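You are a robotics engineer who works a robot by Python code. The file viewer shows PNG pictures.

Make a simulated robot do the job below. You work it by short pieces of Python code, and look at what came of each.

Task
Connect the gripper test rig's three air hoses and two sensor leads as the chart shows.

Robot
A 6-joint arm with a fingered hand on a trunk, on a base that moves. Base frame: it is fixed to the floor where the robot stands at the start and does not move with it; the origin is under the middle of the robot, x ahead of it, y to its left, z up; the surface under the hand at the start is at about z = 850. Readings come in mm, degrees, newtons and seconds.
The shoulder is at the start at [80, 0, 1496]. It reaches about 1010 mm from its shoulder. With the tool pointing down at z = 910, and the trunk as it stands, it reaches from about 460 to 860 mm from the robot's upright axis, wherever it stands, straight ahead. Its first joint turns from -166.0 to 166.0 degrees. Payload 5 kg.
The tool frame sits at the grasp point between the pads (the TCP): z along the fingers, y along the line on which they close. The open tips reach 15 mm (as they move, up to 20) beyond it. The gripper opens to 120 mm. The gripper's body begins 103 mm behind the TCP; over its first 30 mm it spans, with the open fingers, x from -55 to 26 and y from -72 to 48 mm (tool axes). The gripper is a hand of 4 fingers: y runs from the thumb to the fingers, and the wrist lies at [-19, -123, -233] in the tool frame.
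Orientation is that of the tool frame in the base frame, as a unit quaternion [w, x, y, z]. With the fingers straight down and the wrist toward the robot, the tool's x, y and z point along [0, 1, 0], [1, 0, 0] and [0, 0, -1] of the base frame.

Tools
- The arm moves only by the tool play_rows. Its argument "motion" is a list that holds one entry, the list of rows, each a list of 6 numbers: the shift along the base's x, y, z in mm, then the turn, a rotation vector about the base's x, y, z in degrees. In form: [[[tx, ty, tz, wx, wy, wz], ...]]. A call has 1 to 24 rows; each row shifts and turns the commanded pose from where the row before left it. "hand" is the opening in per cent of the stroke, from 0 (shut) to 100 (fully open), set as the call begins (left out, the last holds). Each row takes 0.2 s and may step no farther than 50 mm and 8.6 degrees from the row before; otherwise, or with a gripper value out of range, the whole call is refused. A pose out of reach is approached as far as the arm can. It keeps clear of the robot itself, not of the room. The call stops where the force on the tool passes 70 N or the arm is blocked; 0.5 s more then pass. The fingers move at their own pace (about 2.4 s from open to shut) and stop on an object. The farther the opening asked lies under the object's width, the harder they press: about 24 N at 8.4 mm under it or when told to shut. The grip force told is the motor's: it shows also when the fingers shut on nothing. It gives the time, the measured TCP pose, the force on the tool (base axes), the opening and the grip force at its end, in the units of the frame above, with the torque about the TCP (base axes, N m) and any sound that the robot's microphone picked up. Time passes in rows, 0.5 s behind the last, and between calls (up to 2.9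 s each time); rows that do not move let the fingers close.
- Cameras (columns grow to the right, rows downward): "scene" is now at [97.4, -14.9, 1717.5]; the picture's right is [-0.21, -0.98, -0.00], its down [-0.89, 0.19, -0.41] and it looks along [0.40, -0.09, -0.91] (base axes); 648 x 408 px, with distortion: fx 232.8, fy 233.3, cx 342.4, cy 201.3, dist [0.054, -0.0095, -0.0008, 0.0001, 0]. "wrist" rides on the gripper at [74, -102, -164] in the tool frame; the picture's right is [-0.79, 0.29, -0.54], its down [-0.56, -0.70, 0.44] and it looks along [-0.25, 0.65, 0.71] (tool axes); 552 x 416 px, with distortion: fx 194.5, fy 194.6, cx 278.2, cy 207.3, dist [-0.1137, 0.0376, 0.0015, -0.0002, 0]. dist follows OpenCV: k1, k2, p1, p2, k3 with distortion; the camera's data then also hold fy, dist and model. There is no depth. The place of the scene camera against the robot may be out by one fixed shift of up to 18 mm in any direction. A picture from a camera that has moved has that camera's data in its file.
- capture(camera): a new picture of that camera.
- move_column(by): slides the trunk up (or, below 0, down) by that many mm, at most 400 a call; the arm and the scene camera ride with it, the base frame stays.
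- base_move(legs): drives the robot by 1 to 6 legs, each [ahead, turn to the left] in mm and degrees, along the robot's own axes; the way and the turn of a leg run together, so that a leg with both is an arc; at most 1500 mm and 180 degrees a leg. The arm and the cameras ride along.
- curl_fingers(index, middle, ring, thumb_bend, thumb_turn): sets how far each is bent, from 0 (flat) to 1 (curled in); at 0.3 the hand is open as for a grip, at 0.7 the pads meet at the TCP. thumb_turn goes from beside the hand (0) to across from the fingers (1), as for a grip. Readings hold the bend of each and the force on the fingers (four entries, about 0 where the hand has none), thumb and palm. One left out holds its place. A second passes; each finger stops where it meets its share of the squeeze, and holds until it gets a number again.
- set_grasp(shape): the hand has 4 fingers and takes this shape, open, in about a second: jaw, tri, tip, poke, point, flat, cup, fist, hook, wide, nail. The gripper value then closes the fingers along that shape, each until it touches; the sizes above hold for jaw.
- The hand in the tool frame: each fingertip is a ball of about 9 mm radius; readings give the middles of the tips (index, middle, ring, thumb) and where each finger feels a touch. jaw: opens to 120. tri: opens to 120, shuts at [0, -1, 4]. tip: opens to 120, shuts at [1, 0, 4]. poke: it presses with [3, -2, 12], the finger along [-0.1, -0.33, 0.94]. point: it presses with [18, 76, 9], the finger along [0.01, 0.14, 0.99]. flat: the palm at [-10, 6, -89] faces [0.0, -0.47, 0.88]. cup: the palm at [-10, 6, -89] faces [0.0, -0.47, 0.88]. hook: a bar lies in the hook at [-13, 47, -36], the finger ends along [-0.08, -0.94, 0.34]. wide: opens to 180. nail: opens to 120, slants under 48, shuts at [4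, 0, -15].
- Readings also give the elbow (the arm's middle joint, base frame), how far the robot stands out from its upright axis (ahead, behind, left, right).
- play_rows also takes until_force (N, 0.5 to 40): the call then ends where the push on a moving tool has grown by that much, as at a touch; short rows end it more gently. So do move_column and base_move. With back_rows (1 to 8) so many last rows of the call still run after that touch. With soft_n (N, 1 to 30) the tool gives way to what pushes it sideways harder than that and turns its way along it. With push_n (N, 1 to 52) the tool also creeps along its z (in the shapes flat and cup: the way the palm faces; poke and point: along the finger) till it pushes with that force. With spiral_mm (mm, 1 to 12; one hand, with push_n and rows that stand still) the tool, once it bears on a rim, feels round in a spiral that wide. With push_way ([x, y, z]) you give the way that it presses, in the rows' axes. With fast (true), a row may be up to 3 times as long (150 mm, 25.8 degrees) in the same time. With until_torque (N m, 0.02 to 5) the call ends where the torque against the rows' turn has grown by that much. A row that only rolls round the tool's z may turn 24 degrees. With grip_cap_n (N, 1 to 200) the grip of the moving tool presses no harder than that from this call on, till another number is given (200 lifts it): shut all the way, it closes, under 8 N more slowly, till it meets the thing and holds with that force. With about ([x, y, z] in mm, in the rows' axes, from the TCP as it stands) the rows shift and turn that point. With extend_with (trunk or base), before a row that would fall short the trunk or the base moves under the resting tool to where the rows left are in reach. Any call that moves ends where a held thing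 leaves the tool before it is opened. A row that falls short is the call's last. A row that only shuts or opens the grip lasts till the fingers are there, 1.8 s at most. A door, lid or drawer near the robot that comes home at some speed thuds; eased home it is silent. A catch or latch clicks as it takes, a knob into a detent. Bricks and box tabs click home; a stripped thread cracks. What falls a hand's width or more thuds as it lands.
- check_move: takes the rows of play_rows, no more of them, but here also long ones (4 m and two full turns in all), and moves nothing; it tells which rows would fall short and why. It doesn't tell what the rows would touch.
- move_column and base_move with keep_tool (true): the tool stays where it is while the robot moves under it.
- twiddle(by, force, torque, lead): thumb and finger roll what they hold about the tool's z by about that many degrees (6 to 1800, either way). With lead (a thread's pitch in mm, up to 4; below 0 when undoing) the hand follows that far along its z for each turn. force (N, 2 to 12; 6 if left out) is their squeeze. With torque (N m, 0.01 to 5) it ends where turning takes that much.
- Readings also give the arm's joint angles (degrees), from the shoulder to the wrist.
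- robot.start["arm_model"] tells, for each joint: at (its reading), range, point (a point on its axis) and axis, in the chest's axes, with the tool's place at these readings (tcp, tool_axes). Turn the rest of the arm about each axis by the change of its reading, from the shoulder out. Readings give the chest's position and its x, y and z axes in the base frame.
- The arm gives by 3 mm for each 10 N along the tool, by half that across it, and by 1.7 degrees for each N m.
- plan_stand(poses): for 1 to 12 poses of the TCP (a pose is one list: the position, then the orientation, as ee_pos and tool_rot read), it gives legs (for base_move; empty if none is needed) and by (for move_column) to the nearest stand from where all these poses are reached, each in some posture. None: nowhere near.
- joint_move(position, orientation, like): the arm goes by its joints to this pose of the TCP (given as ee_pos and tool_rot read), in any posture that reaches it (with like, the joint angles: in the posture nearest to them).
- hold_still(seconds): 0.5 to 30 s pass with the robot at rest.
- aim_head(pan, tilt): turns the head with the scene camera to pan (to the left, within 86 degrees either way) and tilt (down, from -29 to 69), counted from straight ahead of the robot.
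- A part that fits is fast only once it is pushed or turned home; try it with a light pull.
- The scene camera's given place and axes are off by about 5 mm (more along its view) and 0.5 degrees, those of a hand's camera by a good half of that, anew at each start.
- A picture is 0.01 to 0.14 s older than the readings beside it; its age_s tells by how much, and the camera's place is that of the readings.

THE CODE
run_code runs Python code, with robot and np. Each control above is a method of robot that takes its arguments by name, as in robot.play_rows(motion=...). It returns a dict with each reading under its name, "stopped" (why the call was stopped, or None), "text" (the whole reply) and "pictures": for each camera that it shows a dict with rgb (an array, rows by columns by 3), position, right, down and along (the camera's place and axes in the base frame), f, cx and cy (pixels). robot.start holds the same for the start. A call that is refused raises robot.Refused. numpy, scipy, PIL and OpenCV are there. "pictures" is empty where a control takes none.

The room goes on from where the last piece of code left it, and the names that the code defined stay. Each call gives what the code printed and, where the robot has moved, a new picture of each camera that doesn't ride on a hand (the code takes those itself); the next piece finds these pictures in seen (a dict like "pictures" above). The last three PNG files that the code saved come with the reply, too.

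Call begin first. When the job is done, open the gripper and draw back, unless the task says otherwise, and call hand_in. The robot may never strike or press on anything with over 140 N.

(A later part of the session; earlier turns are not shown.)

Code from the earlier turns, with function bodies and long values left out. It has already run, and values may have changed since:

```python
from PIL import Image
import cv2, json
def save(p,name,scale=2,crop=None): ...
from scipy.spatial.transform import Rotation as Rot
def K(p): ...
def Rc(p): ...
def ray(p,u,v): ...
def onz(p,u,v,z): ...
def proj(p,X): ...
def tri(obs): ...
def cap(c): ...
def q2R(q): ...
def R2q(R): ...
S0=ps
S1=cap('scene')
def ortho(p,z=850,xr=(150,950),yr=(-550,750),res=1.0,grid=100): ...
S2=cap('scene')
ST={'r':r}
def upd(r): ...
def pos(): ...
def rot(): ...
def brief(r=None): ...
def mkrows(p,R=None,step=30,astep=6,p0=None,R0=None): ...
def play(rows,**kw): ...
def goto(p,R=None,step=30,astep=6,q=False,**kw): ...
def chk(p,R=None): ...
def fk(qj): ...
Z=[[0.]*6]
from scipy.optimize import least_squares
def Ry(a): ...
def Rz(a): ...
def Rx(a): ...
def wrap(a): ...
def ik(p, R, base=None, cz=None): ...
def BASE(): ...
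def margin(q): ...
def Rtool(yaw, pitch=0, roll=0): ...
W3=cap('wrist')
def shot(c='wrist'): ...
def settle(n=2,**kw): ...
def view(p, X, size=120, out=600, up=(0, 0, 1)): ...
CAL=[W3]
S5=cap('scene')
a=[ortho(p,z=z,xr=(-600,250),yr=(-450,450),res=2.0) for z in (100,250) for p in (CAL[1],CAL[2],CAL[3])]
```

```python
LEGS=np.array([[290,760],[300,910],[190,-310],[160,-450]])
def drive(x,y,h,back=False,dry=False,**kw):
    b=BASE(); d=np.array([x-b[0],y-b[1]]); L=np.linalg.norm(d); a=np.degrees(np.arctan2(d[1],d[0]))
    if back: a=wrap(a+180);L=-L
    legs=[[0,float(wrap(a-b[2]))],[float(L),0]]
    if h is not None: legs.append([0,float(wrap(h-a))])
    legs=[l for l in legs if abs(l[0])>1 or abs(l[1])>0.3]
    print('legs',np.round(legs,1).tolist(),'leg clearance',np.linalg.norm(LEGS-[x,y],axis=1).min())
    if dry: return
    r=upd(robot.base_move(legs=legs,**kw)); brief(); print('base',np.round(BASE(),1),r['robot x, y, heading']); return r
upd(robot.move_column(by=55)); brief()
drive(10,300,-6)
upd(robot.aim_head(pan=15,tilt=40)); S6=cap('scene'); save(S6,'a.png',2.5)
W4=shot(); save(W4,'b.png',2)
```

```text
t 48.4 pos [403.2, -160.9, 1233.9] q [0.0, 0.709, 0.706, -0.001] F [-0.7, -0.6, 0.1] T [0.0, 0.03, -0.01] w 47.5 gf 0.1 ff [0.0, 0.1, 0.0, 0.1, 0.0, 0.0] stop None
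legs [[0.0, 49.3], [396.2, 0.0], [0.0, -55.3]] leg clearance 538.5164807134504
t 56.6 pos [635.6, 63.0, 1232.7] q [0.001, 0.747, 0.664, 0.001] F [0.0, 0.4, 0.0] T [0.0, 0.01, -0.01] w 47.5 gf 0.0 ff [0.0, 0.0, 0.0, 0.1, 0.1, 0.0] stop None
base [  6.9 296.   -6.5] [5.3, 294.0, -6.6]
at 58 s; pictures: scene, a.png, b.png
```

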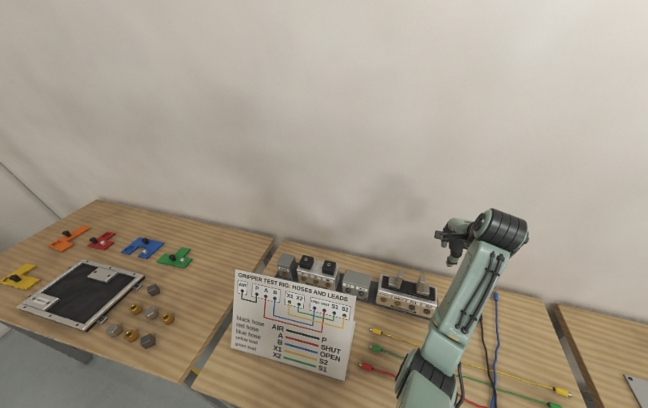

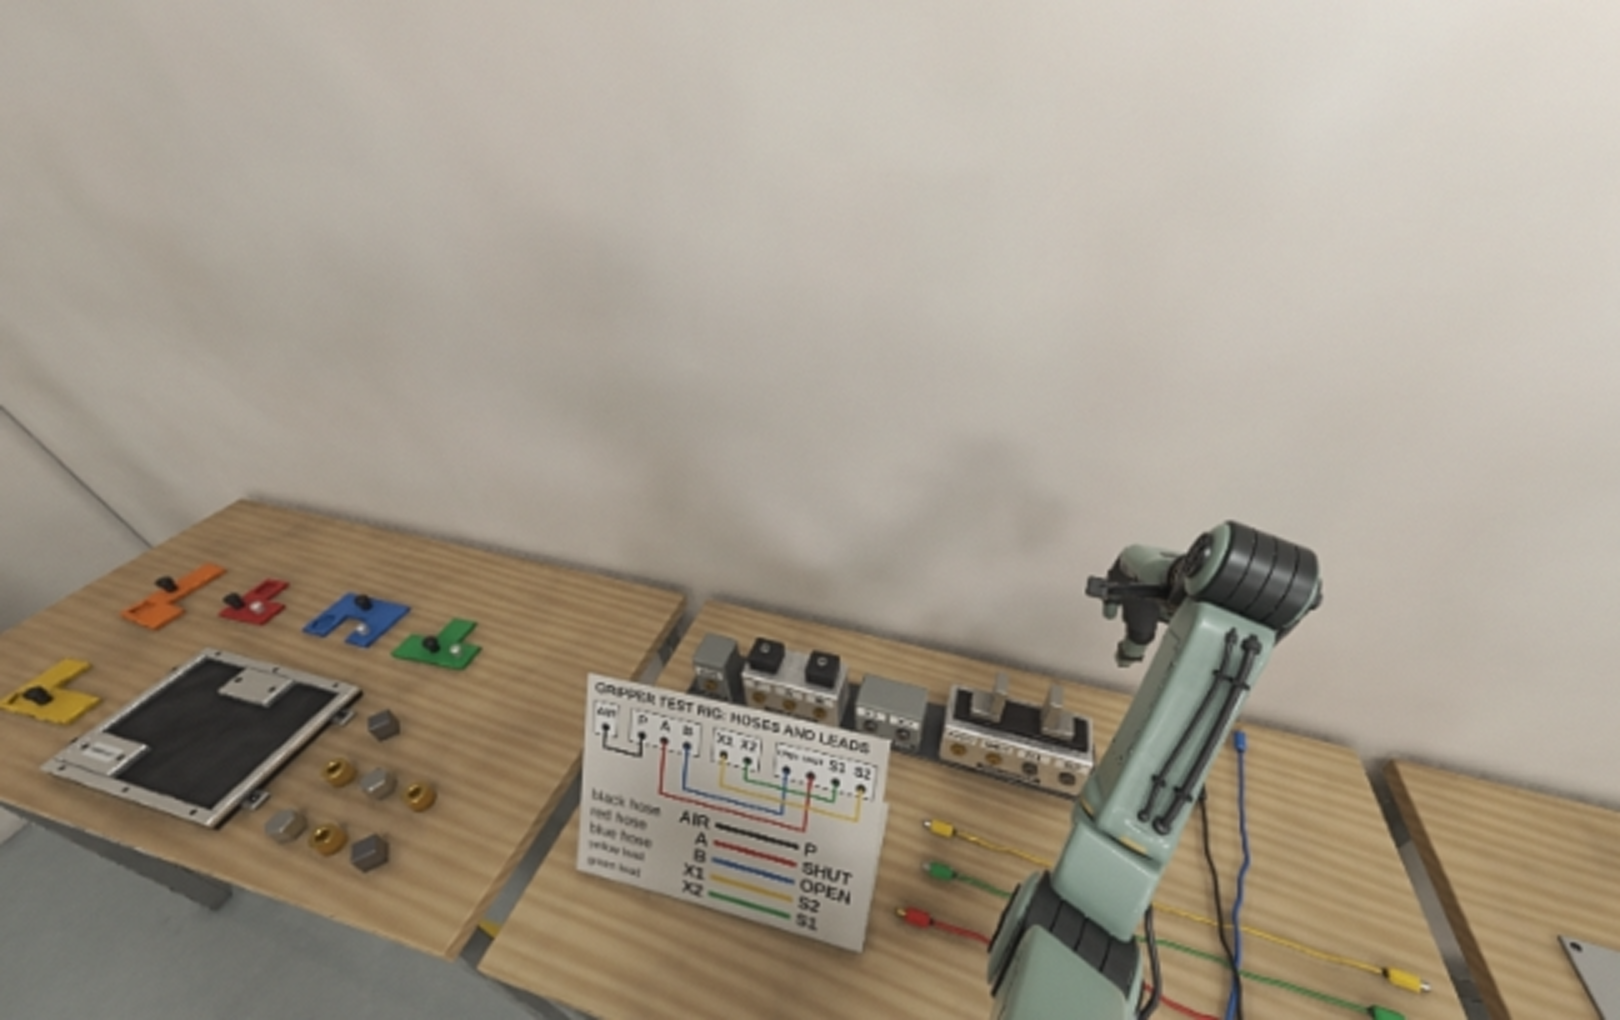

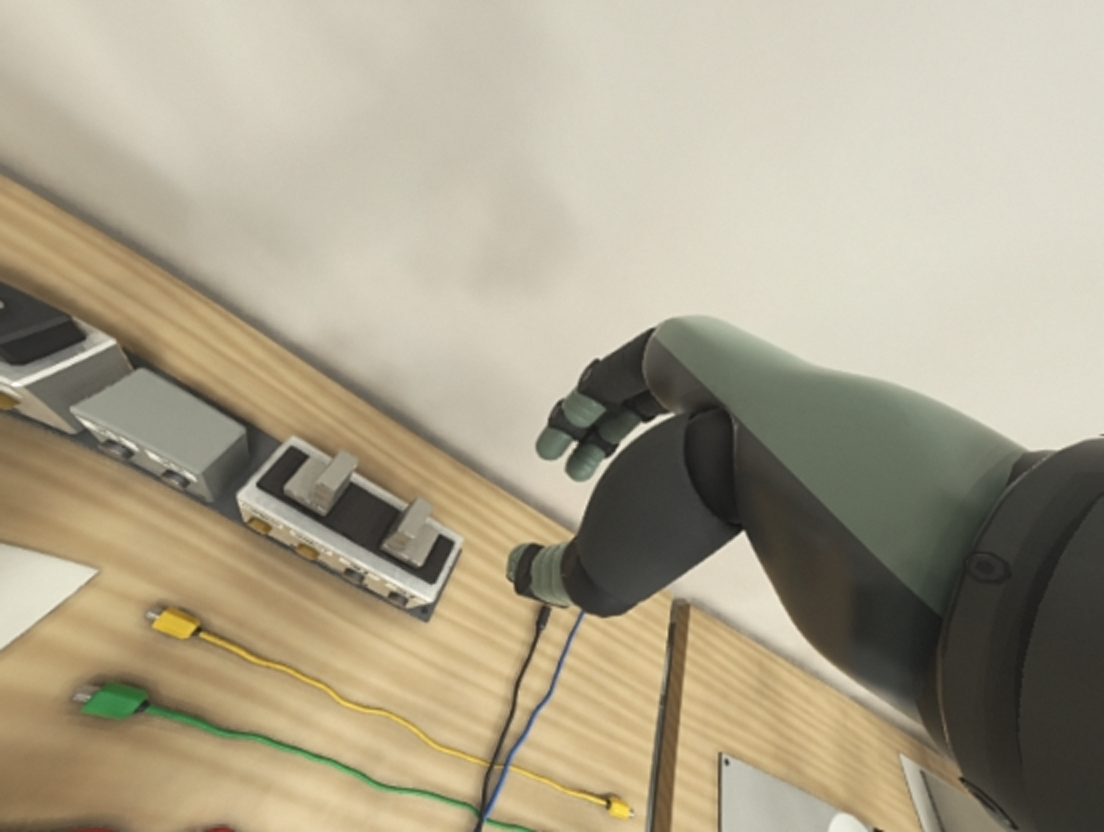

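```python
def ikm(P,R): 
    s=ik(P,R); 
    return None if not s else (np.round(s[0]).astype(int).tolist(),int(margin(s[0])))
poses=[([560,20,1100],84),([515,0,930],84),([530,140,930],84),([530,170,950],135),([520,60,930],45),([530,-60,920],120)]
for P,y in poses: print(ikm(P,Rtool(y)))
```

```text
([32, 15, 0, 110, 19, -93, -26], 22)
([38, 6, 0, 93, 23, -70, -40], 45)
([19, -4, 0, 104, 13, -65, -21], 43)
([24, 7, 0, 95, 36, -91, -71], 24)
([18, -2, 0, 102, -13, -65, 22], 45)
([44, 25, 0, 63, 37, -83, -83], 31)
at 58 s; pictures: none, as the robot has not moved
```

```python
RG=[]
for i,(P,y) in enumerate(poses):
    goto(P,Rtool(y),q=True); settle(); 
    if ST['r']['stopped']: break
    print(pos(),ST['r']['ft_force']); RG.append(shot())
save(np.vstack([np.hstack([p['rgb'] for p in RG[0:3]]),np.hstack([p['rgb'] for p in RG[3:6]])]),'a.png',1.2)
save(RG[2],'b.png',2.5); save(RG[3],'c.png',2.5)
```

```text
[ 559.1   19.9 1101.4] [0.0, 0.1, 0.6]
[515.   -0.7 930.3] [0.2, -0.6, -0.4]
[534.1 138.7 928.4] [0.3, 0.0, -0.5]
[526.3 171.4 951.2] [-0.6, 0.4, -0.2]
[519.6  60.2 928.6] [-0.4, 0.8, -1.3]
[531.7 -57.2 920.9] [0.0, 0.0, -0.4]
at 74 s; pictures: scene, a.png, b.png, c.png
```

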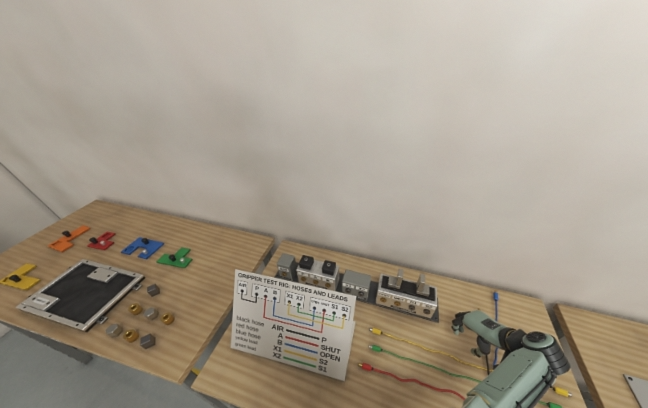

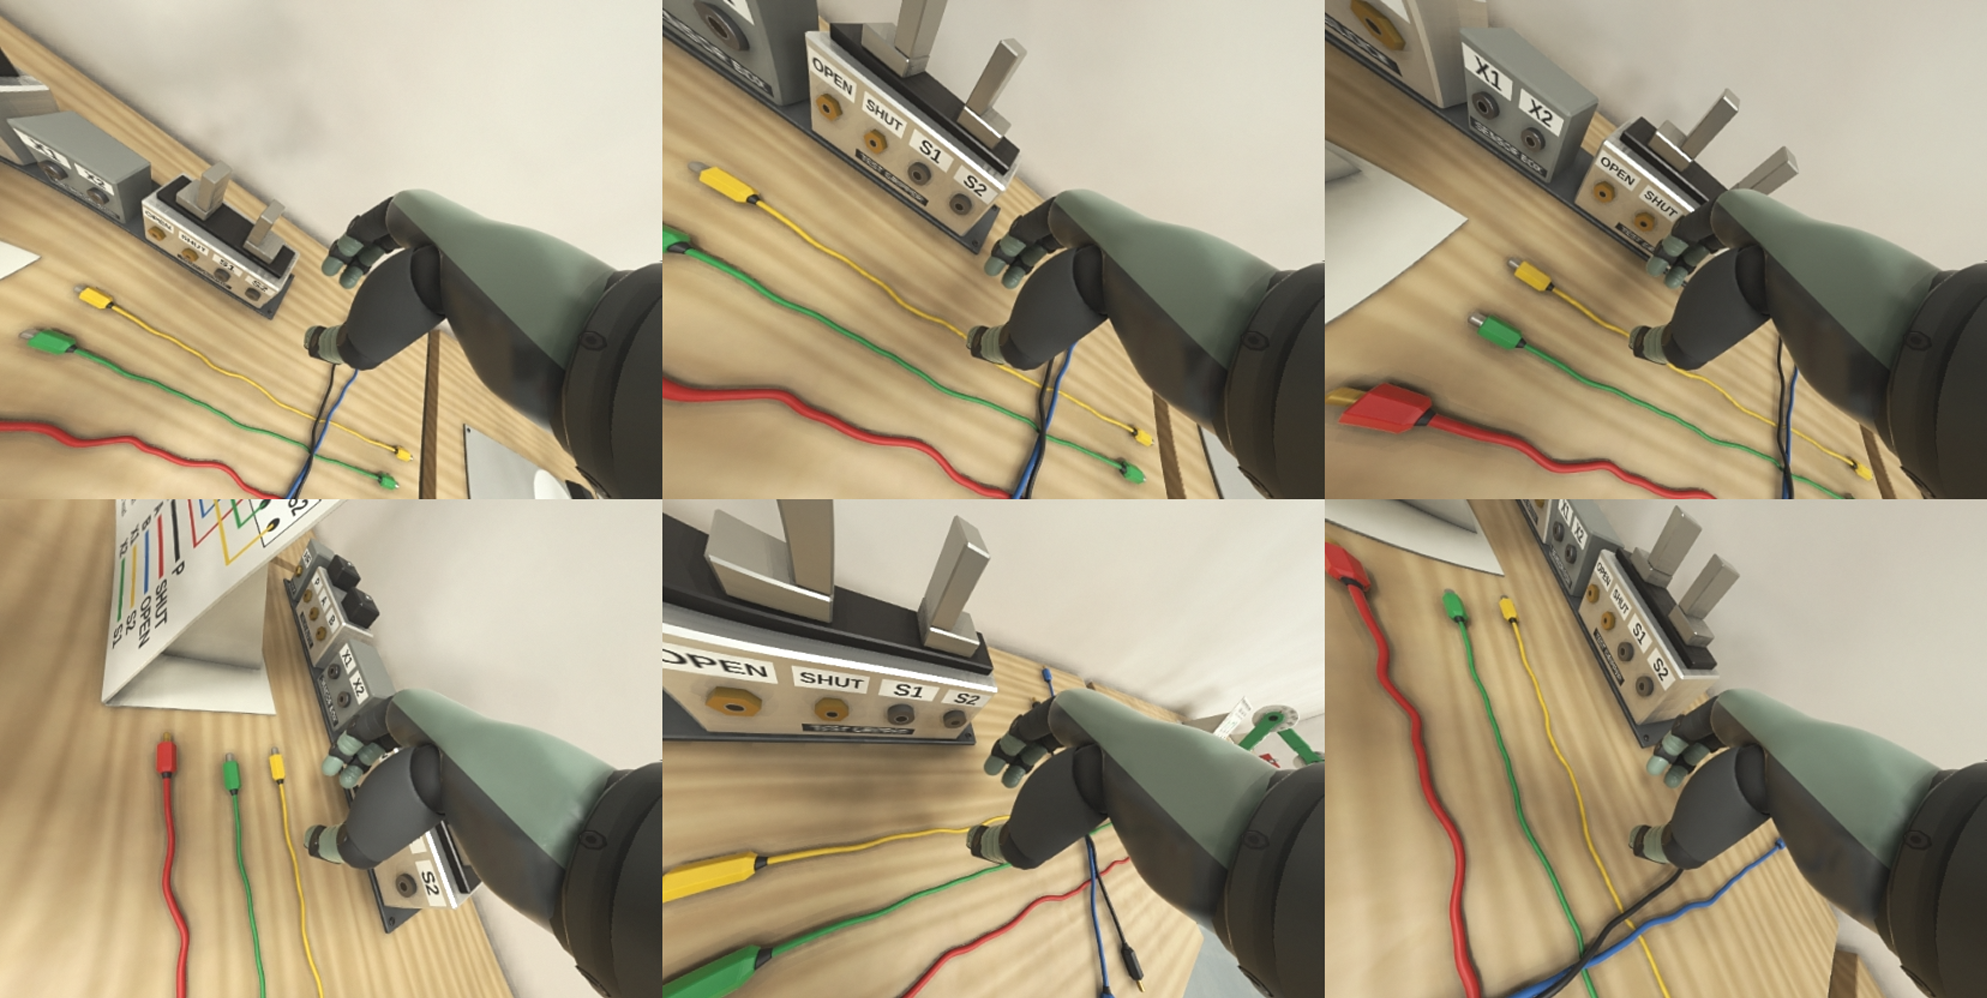

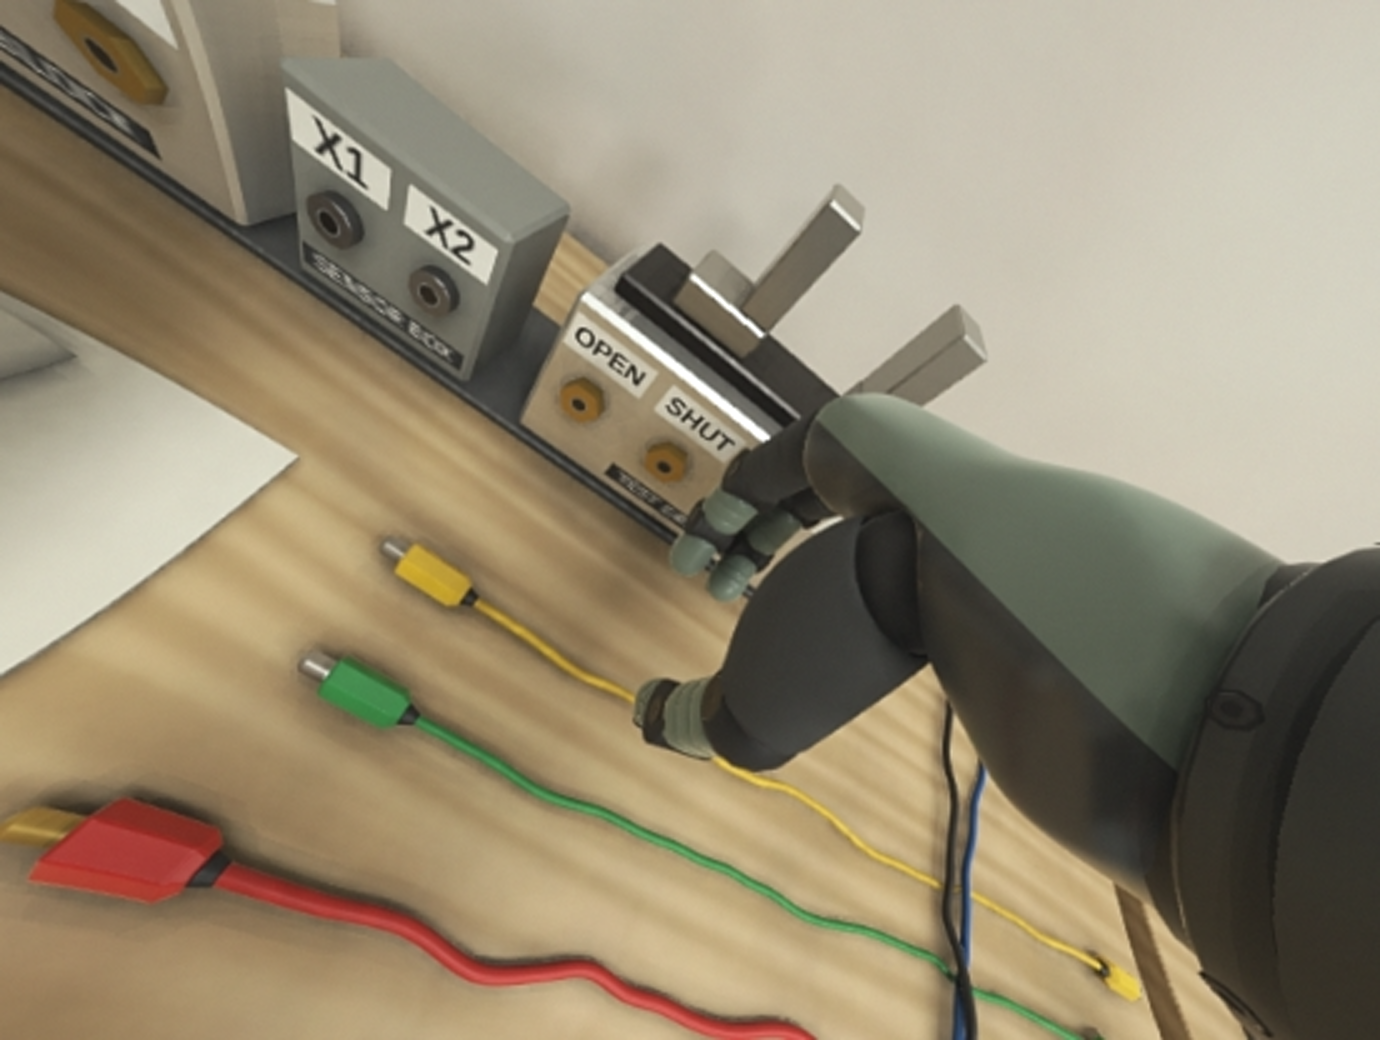

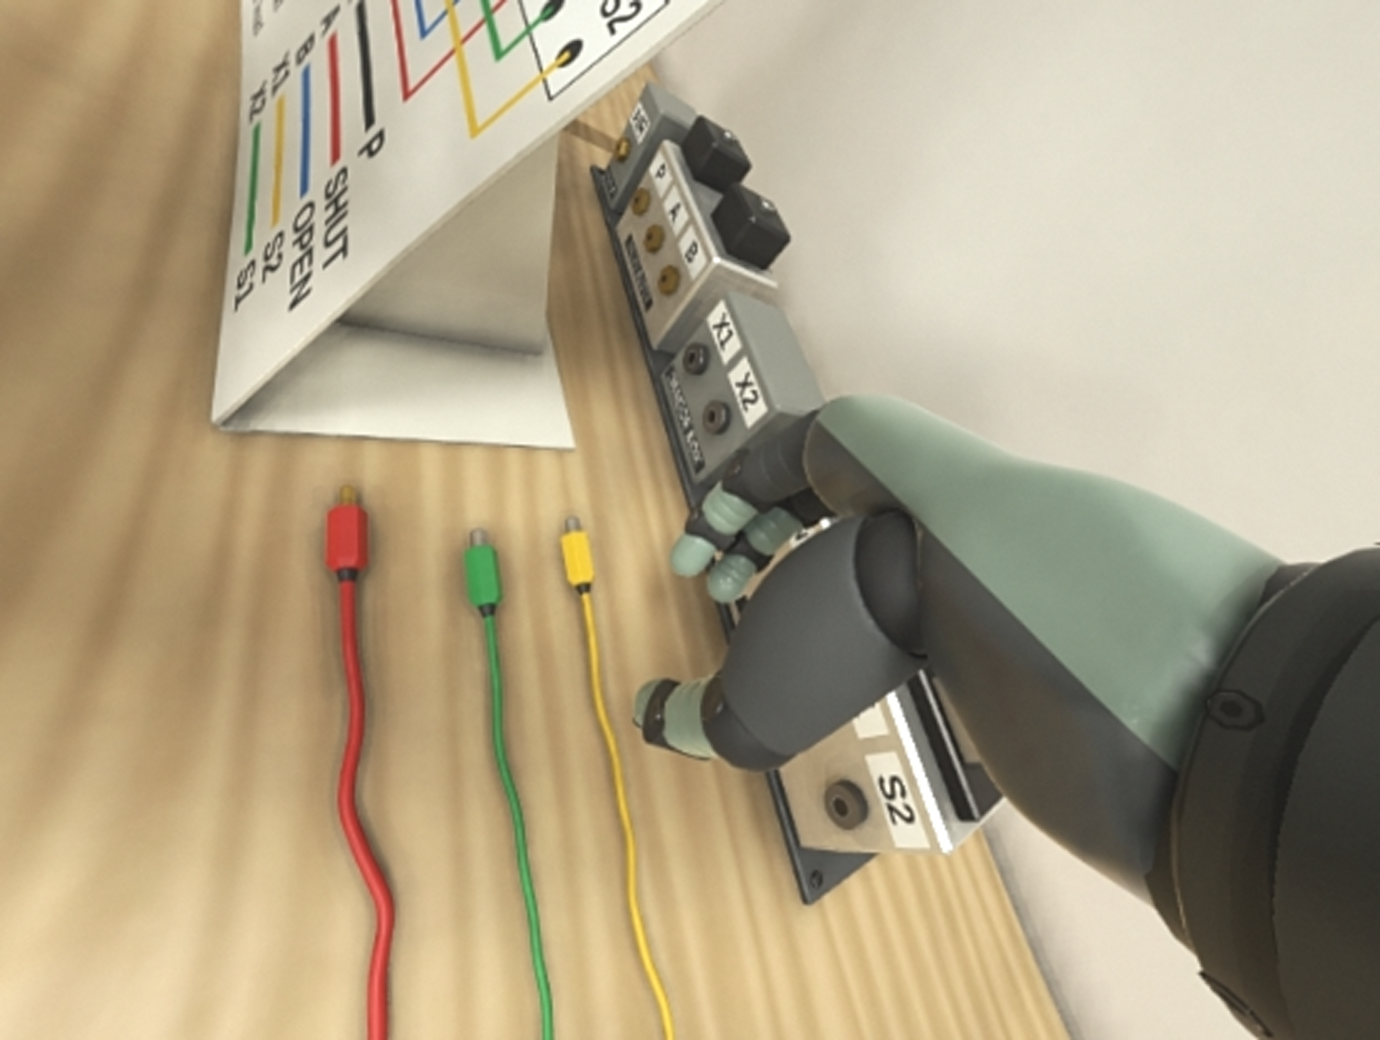

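```python
def m(i,x,y): # coords in the 1.2x mosaic
    return (RG[i],(x+.5)/1.2-.5-552*(i%3),(y+.5)/1.2-.5-416*(i//3))
O={'OPEN':[m(1,826,108),m(2,1602,194),m(4,735,707),m(5,1591,593),m(0,155,234)],
'SHUT':[m(1,874,143),m(2,1644,223),m(4,829,712),m(5,1607,621),m(0,189,256)],
'S1':[m(1,918,175),m(4,901,716),m(5,1625,652),m(0,222,275)],
'S2':[m(1,960,205),m(4,954,719),m(5,1644,687),m(3,404,885)],
'X1':[m(2,1484,106),m(3,333,672),m(1,724,30),m(5,1557,533)],
'X2':[m(2,1532,141),m(3,343,700),m(5,1570,554)],
'B':[m(2,1372,26),m(3,320,634)]}
for k,o in O.items(): print(k,*tri(o))
```

```text
OPEN [628.8 222.6 907.1] [array([ 0.4, -0.3]), array([-0.5, -0.2]), array([-0.2, -1.6]), array([-1. , -0.1]), array([0.7, 0.5])]
SHUT [623.5 167.3 906.6] [array([ 0.2, -0.7]), array([-1.1,  0.3]), array([ 2.1, -0.6]), array([-1.1, -0.2]), array([ 0.6, -0.4])]
S1 [618.6 111.8 905.9] [array([ 0.8, -0.5]), array([-0.5, -0.6]), array([-1.2,  0.1]), array([0.3, 0.2])]
S2 [612.9  55.9 905.9] [array([1.1, 0.1]), array([ 0.4, -0. ]), array([-0.4, -0. ]), array([-0.6, -1.1])]
X1 [653.4 358.1 900.9] [array([9.6, 7.6]), array([0.7, 3.9]), array([-70.9, -55.4]), array([3.9, 6.4])]
X2 [641.4 308.9 908.3] [array([1.5, 0.6]), array([-0.6, -1.1]), array([0.2, 0.4])]
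B [703.3 503.1 869.8] [array([ 2.6, -0.3]), array([-1. , -0.1])]
at 74 s; pictures: none, as the robot has not moved
```

```python
def pix(p,P):
    c=(P-p['position'])@Rc(p)
    zc=np.maximum(c[...,2],1e-3); x=c[...,0]/zc;y=c[...,1]/zc; r2=x*x+y*y
    k1,k2,p1,p2,k3=p['dist']; f=1+k1*r2+k2*r2**2+k3*r2**3
    xd=x*f+2*p1*x*y+p2*(r2+2*x*x); yd=y*f+p1*(r2+2*y*y)+2*p2*x*y
    u=xd*p['f']+p['cx']; v=yd*p.get('fy',p['f'])+p['cy']; bad=(c[...,2]<1)|(r2>6); u=np.where(bad,-50,u)
    return np.stack([u,v],-1)
def plane(p,o,ex,ey,w,h,res):
    # image centred on o, ex = right, ey = down
    a=(np.arange(w)-(w-1)/2)*res; b=(np.arange(h)-(h-1)/2)*res
    P=np.array(o,float)+a[None,:,None]*np.array(ex)+b[:,None,None]*np.array(ey)
    uv=pix(p,P).astype(np.float32)
    return cv2.remap(p['rgb'],uv[...,0],uv[...,1],cv2.INTER_CUBIC)
TH=-5.6
U=np.array([np.cos(np.radians(TH)),np.sin(np.radians(TH)),0]); V=np.array([-U[1],U[0],0]); ZZ=np.array([0,0,1.])
O0=np.array([612.9,55.9,906.])
ims=[plane(p,O0+V*290+U*3,-V,-ZZ,1800,270,0.4) for p in RG]
Image.fromarray(np.vstack(ims)).save('a.png')
```

```text
at 74 s; pictures: a.png
```

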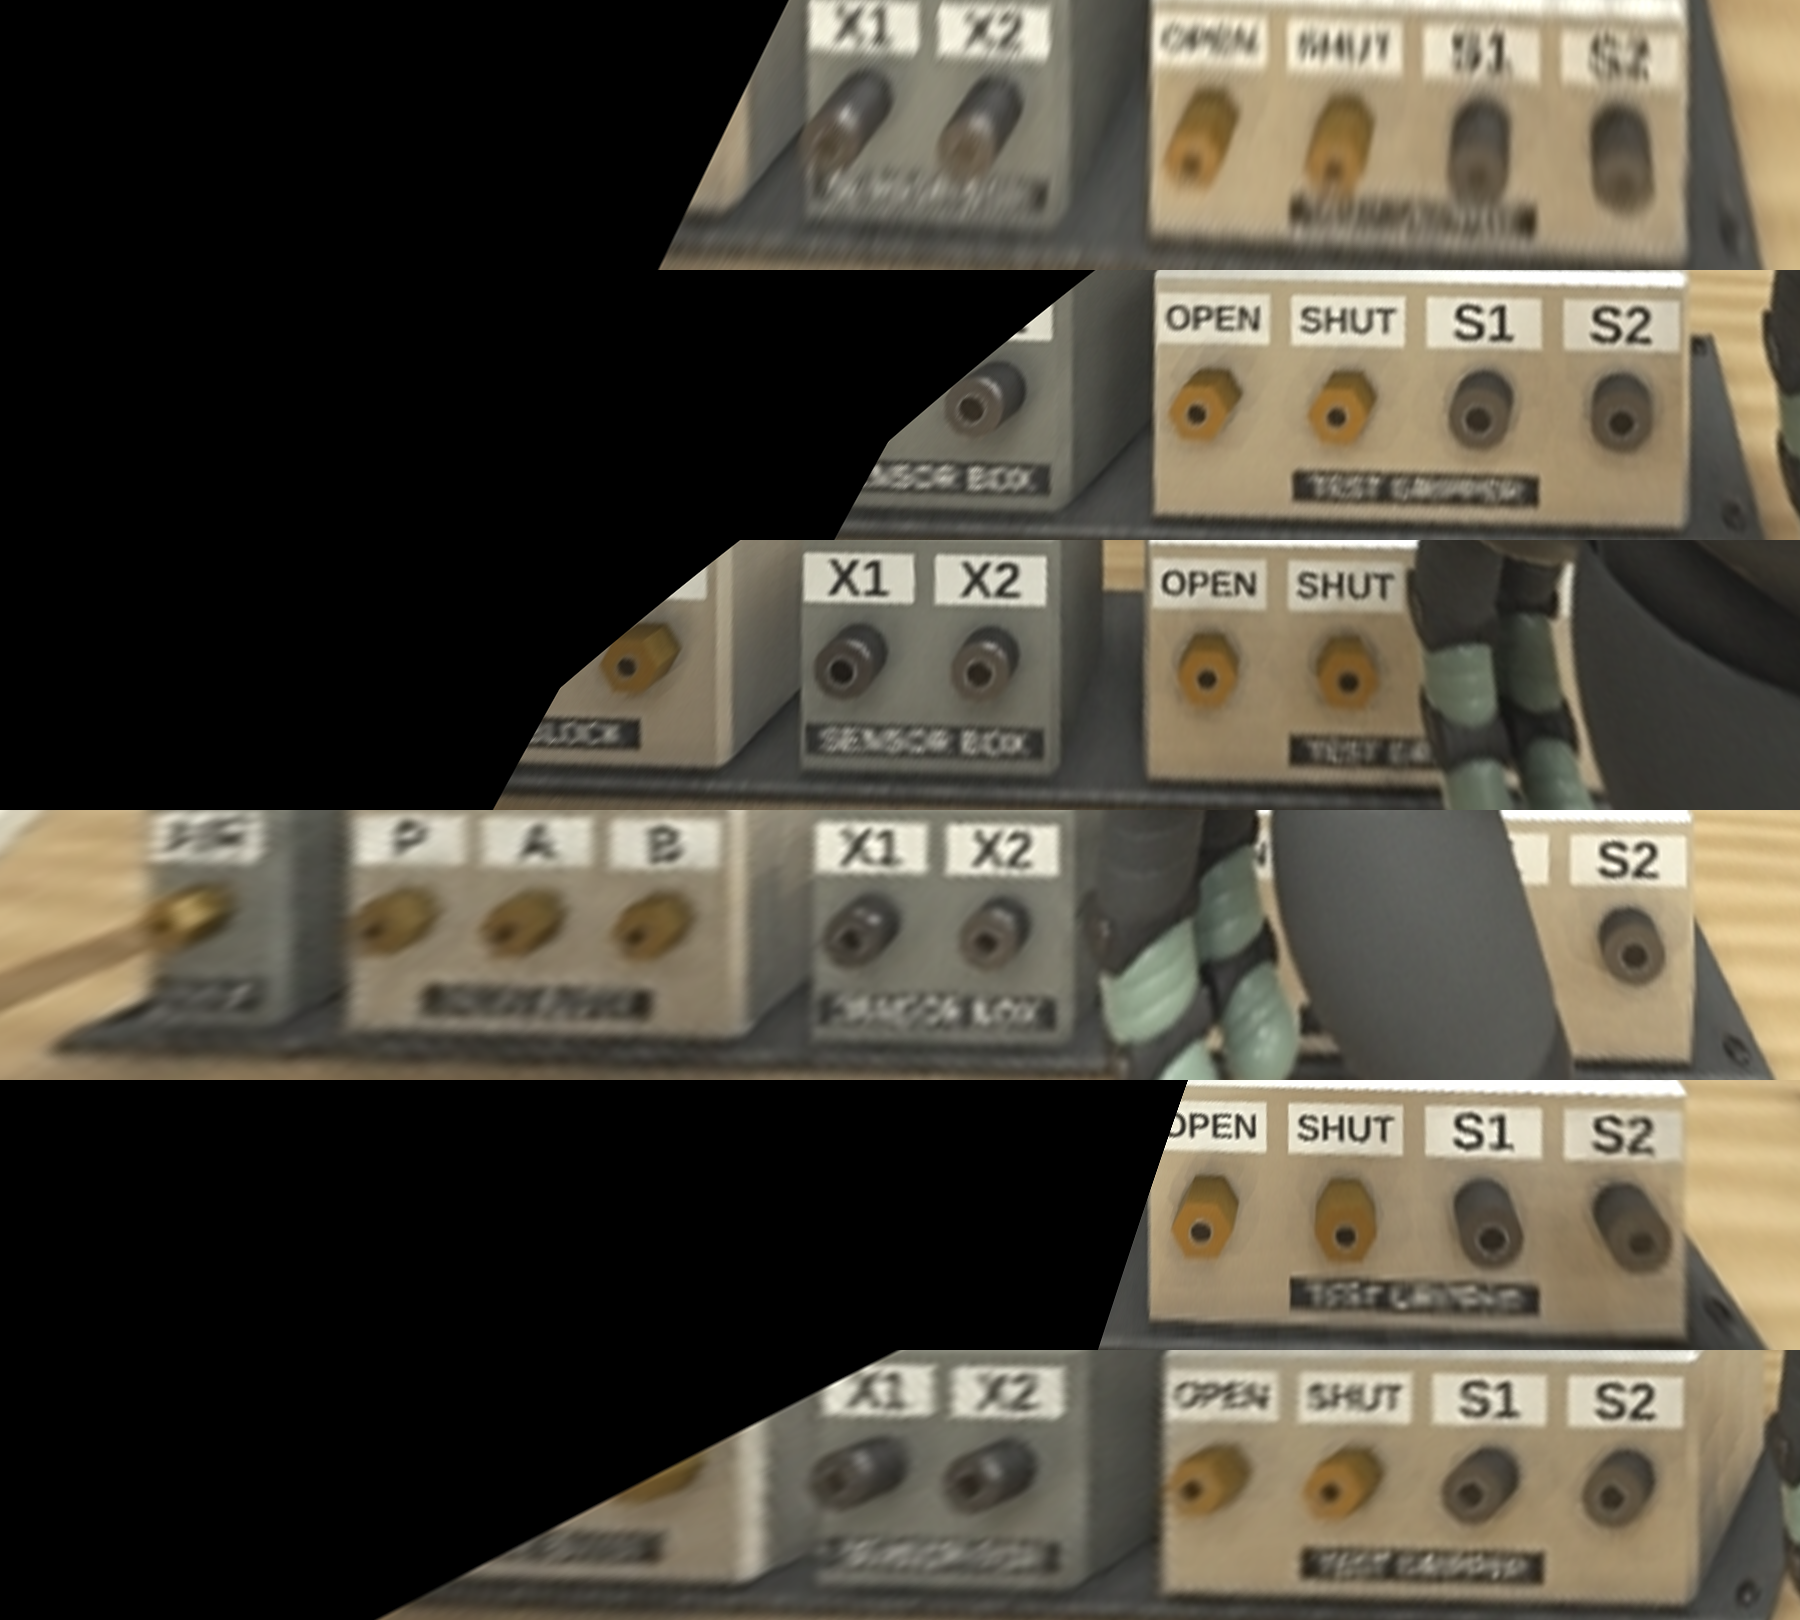

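```python
def mos3(x,y):
    i=int(y//270); return i,O0+V*290+U*3-(x-899.5)*.4*V-(y-270*i-134.5)*.4*ZZ
holes={'OPEN':[(1191,163),(1196,413),(1207,679),(1200,1231),(1191,1490)],
'SHUT':[(1334,168),(1336,417),(1348,681),(1346,1236),(1331,1492)],
'S1':[(1478,419),(1492,1239),(1471,1493)],
'S2':[(1621,423),(1633,955),(1641,1242),(1612,1496)],
'X2':[(972,409),(978,673),(986,941),(969,1486)],
'X1':[(842,670),(851,938)],
'B':[(626,667),(636,937)],'A':[(503,935)],'P':[(376,933)]}
labels={'OPEN':[(1212,43),(1213,318),(1209,584),(1221,1396)],'SHUT':[(1345,46),(1347,321),(1346,1129),(1355,1399)],
'S1':[(1481,51),(1483,323),(1485,1132),(1489,1401)],'S2':[(1620,55),(1621,326),(1627,861),(1622,1135),(1625,1402)],
'X2':[(993,30),(990,581),(1002,848),(1006,1392)],'X1':[(863,27),(858,578),(871,847),(879,1390)]}
def gray(im): return cv2.cvtColor(im,cv2.COLOR_RGB2GRAY).astype(np.float32)
def subpeak(R):
    y,x=np.unravel_index(np.argmax(R),R.shape); dx=dy=0
    if 0<x<R.shape[1]-1: dx=.5*(R[y,x-1]-R[y,x+1])/(R[y,x-1]-2*R[y,x]+R[y,x+1])
    if 0<y<R.shape[0]-1: dy=.5*(R[y-1,x]-R[y+1,x])/(R[y-1,x]-2*R[y,x]+R[y+1,x])
    return x+dx-(R.shape[1]-1)/2,y+dy-(R.shape[0]-1)/2,R.max()
def refine_hole(p,X,rad=3.8,s=2.5):
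    res=.2; n=int(2*(rad+2)/res)|1; m_=int(s/res)
    yy,xx=np.mgrid[:n,:n]-(n-1)/2; T=cv2.GaussianBlur((np.hypot(xx,yy)*res>rad).astype(np.float32),(0,0),4)
    g=gray(plane(p,X,-V,-ZZ,n+2*m_,n+2*m_,res)); dx,dy,c=subpeak(cv2.matchTemplate(g,T,cv2.TM_CCOEFF_NORMED))
    return X-dx*res*V-dy*res*ZZ,c
def refine_label(p,X,s=4):
    res=.25; w,h=int(52/res)|1,int(26/res)|1; m_=int(s/res)
    yy,xx=np.mgrid[:h,:w]; xx=(xx-(w-1)/2)*res; yy=(yy-(h-1)/2)*res
    T=cv2.GaussianBlur(((abs(xx)<22.7)&(abs(yy)<10.2)).astype(np.float32),(0,0),4)
    im=plane(p,X,-V,-ZZ,w+2*m_,h+2*m_,res)[...,2]
    g=cv2.morphologyEx(im,cv2.MORPH_CLOSE,np.ones((25,25),np.uint8)).astype(np.float32)
    dx,dy,c=subpeak(cv2.matchTemplate(g,T,cv2.TM_CCOEFF_NORMED))
    return X-dx*res*V-dy*res*ZZ,c
OBS=[]
for k,l in holes.items():
    for x,y in l:
        i,X=mos3(x,y); X2,c=refine_hole(RG[i],X,3.8 if k[0] not in 'SX' or k=='SHUT' else 4.7); OBS.append(('h'+k,RG[i],pix(RG[i],X2),1.0)); print(k,i,np.round(X2-X,1),round(float(c),2),end=' | ')
print()
for k,l in labels.items():
    for x,y in l:
        i,X=mos3(x,y); X2,c=refine_label(RG[i],X); OBS.append(('l'+k,RG[i],pix(RG[i],X),0.7)); print(k,i,np.round(X2-X,1),round(float(c),2),end=' | ')
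# pin tips (centre of the rounded end) from the earlier views
for nm,X0,pts in [('blk',[255,-115,857],[(181,290),(561,289),(941,282),(1328,281),(1689,288)]),('blu',[252,-41,857],[(145,285),(526,283),(903,283),(1297,275),(1649,280)])]:
    for i,(x,y) in enumerate(pts):
        v=view(CAL[i],X0,80,380,up=(1,0,0)); X=onz(v,x-380*i,y,857); OBS.append((nm,CAL[i],pix(CAL[i],X),0.6))
print()
for p in RG+CAL: print(np.round(p['tR'].T@(p['position']-p['tp']),2),np.round(Rot.from_matrix(p['tR'].T@Rc(p)).as_rotvec()*57.296,2).tolist())
```

```text
OPEN 0 [ 0.   0.1 -0.8] 0.96 | OPEN 1 [-0.  -0.1 -0.4] 0.98 | OPEN 2 [ 0.   0.2 -0.1] 0.99 | OPEN 4 [-0.  -0.2 -0.5] 0.97 | OPEN 5 [-0.  -0.2 -0.1] 0.98 | SHUT 0 [ 0.   0.3 -1.2] 0.94 | SHUT 1 [-0.  -0.  -0.1] 0.99 | SHUT 2 [-0.  -0.1 -0.5] 0.99 | SHUT 4 [ 0.   0.3 -0. ] 0.98 | SHUT 5 [ 0.   0.5 -0.2] 0.98 | S1 1 [-0.  -0.  -0.3] 0.97 | S1 4 [ 0.   0.2 -0.1] 0.94 | S1 5 [ 0.   0.4 -0.7] 0.96 | S2 1 [-0. -0.  0.] 0.98 | S2 3 [-0.1 -0.6 -0.4] 0.98 | S2 4 [ 0.   0.  -0.6] 0.98 | S2 5 [ 0.   0.3 -0.7] 0.98 | X2 1 [ 0.   0.4 -0. ] 0.92 | X2 2 [-0.  -0.2 -0.4] 0.94 | X2 3 [ 0.   0.3 -0.9] 0.93 | X2 5 [0.  0.1 0.3] 0.92 | X1 2 [ 0.   0.4 -0.6] 0.9 | X1 3 [ 0.   0.2 -1.1] 0.85 | B 2 [-0.  -0.1  0.1] 0.97 | B 3 [0.  0.3 0.2] 0.94 | A 3 [-0.  -0.5  0.8] 0.92 | P 3 [0.1 0.6 0.8] 0.9 | 
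OPEN 0 [0.1 1.  0.6] 0.61 | OPEN 1 [-0.  -0.5 -0.2] 0.84 | OPEN 2 [0.  0.1 0.9] 0.86 | OPEN 5 [-0.1 -0.8  0.3] 0.78 | SHUT 0 [ 0.   0.4 -0.5] 0.73 | SHUT 1 [-0.  -0.3  0.3] 0.89 | SHUT 4 [0.1 0.6 0.6] 0.89 | SHUT 5 [0.  0.1 0.7] 0.8 | S1 0 [ 0.   0.2 -0.9] 0.58 | S1 1 [0.  0.1 0.5] 0.86 | S1 4 [0.1 0.6 0.4] 0.88 | S1 5 [-0. -0.  1.] 0.95 | S2 0 [-0. -0. -2.] 0.46 | S2 1 [-0.  -0.1  1. ] 0.83 | S2 3 [-0.1 -0.6  1.1] 0.81 | S2 4 [0.  0.2 0.6] 0.82 | S2 5 [0.  0.1 0.6] 0.92 | X2 0 [-0.  -0.1 -0.3] 0.87 | X2 2 [-0.  -0.2  0.5] 0.97 | X2 3 [ 0.   0.  -0.5] 0.93 | X2 5 [-0.1 -0.6  0.1] 0.9 | X1 0 [-0.1 -0.5  0.7] 0.88 | X1 2 [-0.  -0.3  0.2] 0.96 | X1 3 [ 0.  0. -0.] 0.93 | X1 5 [-0.1 -0.8 -1. ] 0.61 | 
[  73.  -101.4 -165. ] [-34.87, 47.97, 140.67]
[  74.  -101.8 -162.3] [-34.93, 48.04, 140.65]
[  74.1 -101.6 -163.7] [-34.94, 48.11, 140.64]
[  72.2 -102.2 -163.3] [-34.82, 48.07, 140.54]
[  72.3 -100.9 -164.2] [-34.85, 48.09, 140.52]
[  71.5 -104.8 -164. ] [-34.76, 48.04, 140.44]
[  72.4 -101.1 -164.1] [-34.73, 48.0, 140.47]
[  71.9 -102.1 -161.5] [-34.98, 48.1, 140.65]
[  71.8 -102.8 -163.9] [-34.59, 48.25, 140.44]
[  72.7 -104.1 -163.8] [-34.74, 48.18, 140.57]
[  73.3 -100.6 -163. ] [-34.84, 48.02, 140.48]
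at 74 s; pictures: none, as the robot has not moved
```

```python
np.set_printoptions(precision=2,suppress=True)
Tc=np.mean([p['tR'].T@(p['position']-p['tp']) for p in RG+CAL],0); Rct=Rot.from_matrix([p['tR'].T@Rc(p) for p in RG+CAL]).mean().as_matrix()
def corr(p,e,mode='cam'):
    if mode=='cam': R=Rc(p);o=np.array(p['position'],float)
    else: R=p['tR']@Rct;o=p['tp']+p['tR']@Tc
    q=dict(p); q['position']=o+R@e[:3]; R2=R@Rot.from_rotvec(np.radians(e[3:6])).as_matrix()
    q['right'],q['down'],q['along']=R2.T; return q
def ba(OBS,mode,verbose=False):
    names=sorted({o[0] for o in OBS if sum(o2[0]==o[0] for o2 in OBS)>1})
    ob=[o for o in OBS if o[0] in names]
    X0=[tri([(o[1],*o[2]) for o in ob if o[0]==n])[0] for n in names]
    def f(x):
        e=x[:6]; P=x[6:].reshape(-1,3); cs={}
        r=[]
        for n,p,uv,w in ob:
            if id(p) not in cs: cs[id(p)]=corr(p,e,mode)
            r.append((pix(cs[id(p)],P[names.index(n)])-uv)*w/0.3)
        return np.r_[np.concatenate(r),e[:3]/3,e[3:]/0.3]
    s=least_squares(f,np.r_[np.zeros(6),np.ravel(X0)],loss='soft_l1')
    r=s.fun[:-6]*.3; cov=np.linalg.inv(s.jac.T@s.jac)
    print(mode,'rms',np.sqrt(np.mean(r**2)),'e',s.x[:6],'sd',np.sqrt(np.diag(cov))[:6])
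    P=dict(zip(names,s.x[6:].reshape(-1,3)))
    if verbose:
        for o,rr in zip(ob,r.reshape(-1,2)): print(o[0],rr,end='; ')
    return s.x[:6],P
e1,P1=ba(OBS,'cam',True); print(); e2,P2=ba(OBS,'tool')
for k in P1: print(k,P1[k],P2[k])
```

```text
cam rms 0.351297788432683 e [-0.96 -2.68  0.26 -0.17  0.34  0.06] sd [1.83 1.59 2.37 0.16 0.12 0.09]
hOPEN [0.63 0.66]; hOPEN [ 0.1  -0.16]; hOPEN [0.12 1.19]; hOPEN [-0.3  -0.11]; hOPEN [-0.24  0.08]; hSHUT [0.36 0.47]; hSHUT [ 0.26 -0.23]; hSHUT [0.   0.93]; hSHUT [-0.45 -0.13]; hSHUT [-0.29 -0.01]; hS1 [ 0.46 -0.04]; hS1 [-0.09  0.02]; hS1 [-0.28 -0.02]; hS2 [0.96 0.09]; hS2 [-0.52 -0.96]; hS2 [ 0.18 -0.05]; hS2 [-0.04 -0.06]; hX2 [ 0.08 -0.66]; hX2 [0.07 0.86]; hX2 [-0.48 -0.19]; hX2 [0.15 0.57]; hX1 [ 0.04 -0.05]; hX1 [-0.11  0.01]; hB [ 0.03 -0.04]; hB [-0.11  0.  ]; lOPEN [-0.   -0.17]; lOPEN [ 0.08 -0.28]; lOPEN [-0.05  0.6 ]; lOPEN [-0.07  0.09]; lSHUT [0.3  0.44]; lSHUT [0.45 0.01]; lSHUT [-0.31  0.02]; lSHUT [-0.14 -0.16]; lS1 [0.27 0.47]; lS1 [0.51 0.06]; lS1 [-0.55 -0.  ]; lS1 [-0.12 -0.25]; lS2 [0.16 0.31]; lS2 [ 0.63 -0.05]; lS2 [-0.32 -0.69]; lS2 [ 0.07 -0.05]; lS2 [-0.11 -0.01]; lX2 [0.42 0.17]; lX2 [-0.01 -0.07]; lX2 [-0.49 -0.38]; lX2 [ 0.05 -0.08]; lX1 [ 0.44 -0.13]; lX1 [-0.04  0.12]; lX1 [-0.37 -0.37]; lX1 [-0.06 -0.2 ]; blk [-0.18  0.07]; blk [-0.18 -0.03]; blk [0.06 0.44]; blk [0.46 0.09]; blk [ 0.07 -0.09]; blu [-0.16 -0.07]; blu [-0.85  0.04]; blu [0.26 0.73]; blu [0.28 0.35]; blu [ 0.09 -0.16]; 
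tool rms 0.2960276144774499 e [-1.01 -2.85  0.6   0.09  0.04 -0.26] sd [1.84 1.57 2.41 0.14 0.1  0.08]
blk [ 235.85 -111.94  856.71] [ 235.55 -110.87  857.8 ]
blu [234.59 -29.2  855.69] [233.79 -28.48 856.32]
hB [662.54 457.82 904.93] [649.19 448.14 913.45]
hOPEN [628.29 221.37 908.95] [626.58 223.11 910.11]
hS1 [615.31 112.36 909.18] [614.81 114.75 909.67]
hS2 [608.7   57.47 909.46] [607.76  59.97 910.81]
hSHUT [621.77 167.06 909.13] [620.49 169.   910.24]
hX1 [656.31 372.49 901.  ] [645.81 367.96 908.01]
hX2 [640.6  311.27 908.07] [637.16 311.86 910.06]
lOPEN [636.73 220.9  939.66] [634.33 221.99 941.  ]
lS1 [622.85 111.39 940.18] [621.99 113.58 940.84]
lS2 [616.89  56.7  939.9 ] [616.26  59.22 940.64]
lSHUT [629.56 165.84 939.87] [628.36 167.94 940.47]
lX1 [654.67 365.18 939.99] [650.86 365.32 940.97]
lX2 [647.86 310.57 940.25] [644.45 311.   941.39]
at 74 s; pictures: none, as the robot has not moved
```

```python
def fused(p):
    if 'tp' not in p: return Rc(p),np.array(p['position'],float)
    R1=Rc(p);R2=p['tR']@Rct
    R=Rot.from_matrix([R1,R2]).mean().as_matrix()
    # fuse at the TCP / camera level
    o=0.5*(np.array(p['position'])+p['tp']+p['tR']@Tc)
    return R,o
def corr2(p,e,d=np.zeros(6)):
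    R,o=fused(p)
    q=dict(p); q['position']=o+R@e[:3]+d[:3]; R2=Rot.from_rotvec(np.radians(d[3:])).as_matrix()@R@Rot.from_rotvec(np.radians(e[3:6])).as_matrix()
    q['right'],q['down'],q['along']=R2.T; return q
PN=['S2','S1','SHUT','OPEN','X2','X1','B','A','P','AIR']
def rigpts(g):
    o=g[:3];th=g[3];sp=g[4]
    Uu=np.array([np.cos(np.radians(th)),np.sin(np.radians(th)),0]);Vv=np.array([-Uu[1],Uu[0],0])
    v=[0,sp,2*sp,3*sp,g[5],g[5]+sp,g[6],g[6]+sp,g[6]+2*sp,g[7]]
    P={}
    for n,vv in zip(PN,v):
        P['h'+n]=o+Vv*vv; P['l'+n]=o+Vv*vv+Uu*g[8]+ZZ*g[9]
    return P
G0=np.array([608,58,910,-6.5,55,255,395,590,8,31.])
def ba2(OBS,verbose=False):
    free=sorted({o[0] for o in OBS if o[0] not in rigpts(G0)})
    X0=[tri([(o[1],*o[2]) for o in OBS if o[0]==n])[0] for n in free]
    views=list({id(o[1]):o[1] for o in OBS}.values()); vi={id(p):i for i,p in enumerate(views)}
    nv=len(views)
    def f(x):
        e=x[:6];g=x[6:16];d=x[16:16+6*nv].reshape(-1,6);P=rigpts(g);P.update(dict(zip(free,x[16+6*nv:].reshape(-1,3))))
        cs=[corr2(p,e,d[i]) for i,p in enumerate(views)]
        r=[(pix(cs[vi[id(p)]],P[n])-uv)*w/0.2 for n,p,uv,w in OBS]
        return np.r_[np.concatenate(r),e[:3]/2.5,e[3:]/0.25,(d[:,:3]/0.65).ravel(),(d[:,3:]/0.1).ravel(),(g-G0)/30]
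    s=least_squares(f,np.r_[np.zeros(6),G0,np.zeros(6*nv),np.ravel(X0)],loss='soft_l1',f_scale=2)
    sd=np.sqrt(np.diag(np.linalg.inv(s.jac.T@s.jac))); r=s.fun[:2*len(OBS)]*.2
    print('rms',np.sqrt(np.mean(r**2)),'\ne',s.x[:6],'sd',sd[:6],'\ng',s.x[6:16],'sd',sd[6:16])
    print(dict(zip(free,s.x[16+6*nv:].reshape(-1,3))))
    if verbose: print(s.x[16:16+6*nv].reshape(-1,6))
    return s.x[:6],s.x[6:16]
for n,(x,y) in dict(B=(665,843),A=(537,840),P=(407,837),AIR=(208,836)).items():
    i,X=mos3(x,y); OBS.append(('l'+n,RG[i],pix(RG[i],X),0.5))
E,G=ba2(OBS,True)
```

```text
rms 0.11337988251472814 
e [-0.45 -2.02  0.97 -0.06  0.06 -0.07] sd [1.51 1.26 1.91 0.12 0.11 0.14] 
g [608.52  58.54 908.82  -6.67  54.86 254.3  396.28 594.5    7.9   30.8 ] sd [0.69 0.65 2.7  0.19 0.2  0.9  1.54 3.2  0.16 0.17]
{'blk': array([ 235.47, -111.74,  856.46]), 'blu': array([233.8 , -29.21, 856.11])}
[[ 0.21 -0.36 -0.24 -0.06 -0.02 -0.09]
 [ 0.03 -0.15  0.29  0.02 -0.02  0.03]
 [-0.49 -0.21 -0.09 -0.    0.05 -0.  ]
 [ 0.27  0.13  0.36 -0.03 -0.03 -0.07]
 [-0.14 -0.04  0.05 -0.03  0.    0.04]
 [ 0.09  0.7  -0.37  0.01  0.03  0.09]
 [ 0.11  0.39  0.15  0.05 -0.01 -0.01]
 [-0.41  0.24  0.16  0.02  0.03  0.04]
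 [-0.06 -0.39 -0.29 -0.05  0.01 -0.02]
 [ 0.22  0.08  0.02  0.01 -0.02 -0.02]
 [ 0.12 -0.32 -0.05 -0.03 -0.01  0.01]]
at 74 s; pictures: none, as the robot has not moved
```

```python
def setrig(G):
    global TH,U,V,O0,PORT
    TH=G[3];U=np.array([np.cos(np.radians(TH)),np.sin(np.radians(TH)),0]); V=np.array([-U[1],U[0],0]); O0=np.array([G[0],G[1],0.])
    PORT={n:rigpts(G)['h'+n] for n in PN}
setrig(G)
def B(u,v,z): return O0+u*U+v*V+z*ZZ
def toB(X): X=np.array(X,float)-O0; return np.stack([X@U,X@V,X[...,2]],-1)
def cshot():
    p=shot(); q=corr2(p,E); q['raw']=p; return q
RGc=[corr2(p,E) for p in RG]
def s25(p,x,y): return (p,(x+.5)/2.5-.5,(y+.5)/2.5-.5)
def T(*o):
    X,r=tri(list(o)); return toB(X),np.abs(r).max()
print('chart TR',T((S0,198.8,182.6),(S2,234,285),(S1,240,209.5),s25(S5,868,349),s25(S6,892,739)))
print('chart TL',T((S0,33,198.5),(S2,94.3,276.3),(S1,104,200.5),s25(S5,659,273),s25(S6,588,674)))
print('chart BR',toB(onz(*s25(RGc[3],213,425),851)),toB(onz(*s25(S6,862,950),851)))
print('chart BL',toB(onz(*s25(S6,577,868),851)))
print('foot back R',toB(onz(*s25(RGc[3],574,447),851)),toB(onz(*s25(RGc[2],299,458),851)))
print('gusset',toB(onz(*s25(RGc[3],543,353),853)),toB(onz(*s25(RGc[3],345,322),853)))
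def mm_(i,x,y): return (RGc[i],)+m(i,x,y)[1:]
print('jaw R top front-right',T(mm_(1,1024,52),mm_(4,987,548),mm_(5,1737,575)))
print('jaw L',T(s25(RGc[2],862,225),mm_(5,1699,527),mm_(0,230,175)))
print('sensor box top front right',T(s25(RGc[2],510,247),mm_(0,119,182)))
print('valve top front right',T(s25(RGc[3],720,262),s25(S6,838,688)))
print('sol R',T(s25(RGc[3],767,205),s25(S6,822,662),s25(S5,845,325)))
print('sol L',T(s25(RGc[3],731,148),s25(S6,765,648),s25(S5,803,308)))
print('table back',toB(onz(*s25(S6,706,598),850)),toB(onz(*s25(S6,1355,748),850)),'front',toB(onz(*s25(S6,479,968),850)))
for n in PN: print(n,toB(PORT[n]),pix(S6,PORT[n])*2.5+.75)
```

```text
chart TR (array([-129.28,  245.93, 1123.72]), np.float64(1.6))
chart TL (array([-137.55,  672.4 , 1112.76]), np.float64(0.8))
chart BR [-270.26  250.38  851.  ] [-275.62  245.81  851.  ]
chart BL [-289.57  669.67  851.  ]
foot back R [-79.1  256.39 851.  ] [-79.3  255.48 851.  ]
gusset [-90.71 338.5  853.  ] [-217.82  332.72  853.  ]
jaw R top front-right (array([  51.71,   31.56, 1047.34]), np.float64(4.4))
jaw L (array([  56.23,  110.2 , 1046.29]), np.float64(1.7))
sensor box top front right (array([ 17.72, 231.35, 949.27]), np.float64(0.6))
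valve top front right (array([ 19.18, 367.77, 956.74]), np.float64(1.5))
sol R (array([ 38.87, 397.46, 998.84]), np.float64(1.1))
sol L (array([ 49.03, 502.61, 988.82]), np.float64(1.9))
table back [221.81 725.22 850.  ] [ 217.69 -475.84  850.  ] front [-417.43  719.86  850.  ]
S2 [  0.     0.   908.82] [1063.06  775.88]
S1 [ -0.    54.86 908.82] [1026.1   765.96]
SHUT [ -0.   109.72 908.82] [990.24 756.4 ]
OPEN [ -0.   164.59 908.82] [955.4  747.18]
X2 [  0.   254.3  908.82] [900.46 732.79]
X1 [  0.   309.16 908.82] [867.99 724.38]
B [  0.   396.28 908.82] [818.   711.55]
A [  0.   451.14 908.82] [787.43 703.79]
P [  0.   506.   908.82] [757.5  696.25]
AIR [  0.   594.5  908.82] [710.46 684.52]
at 74 s; pictures: none, as the robot has not moved
```

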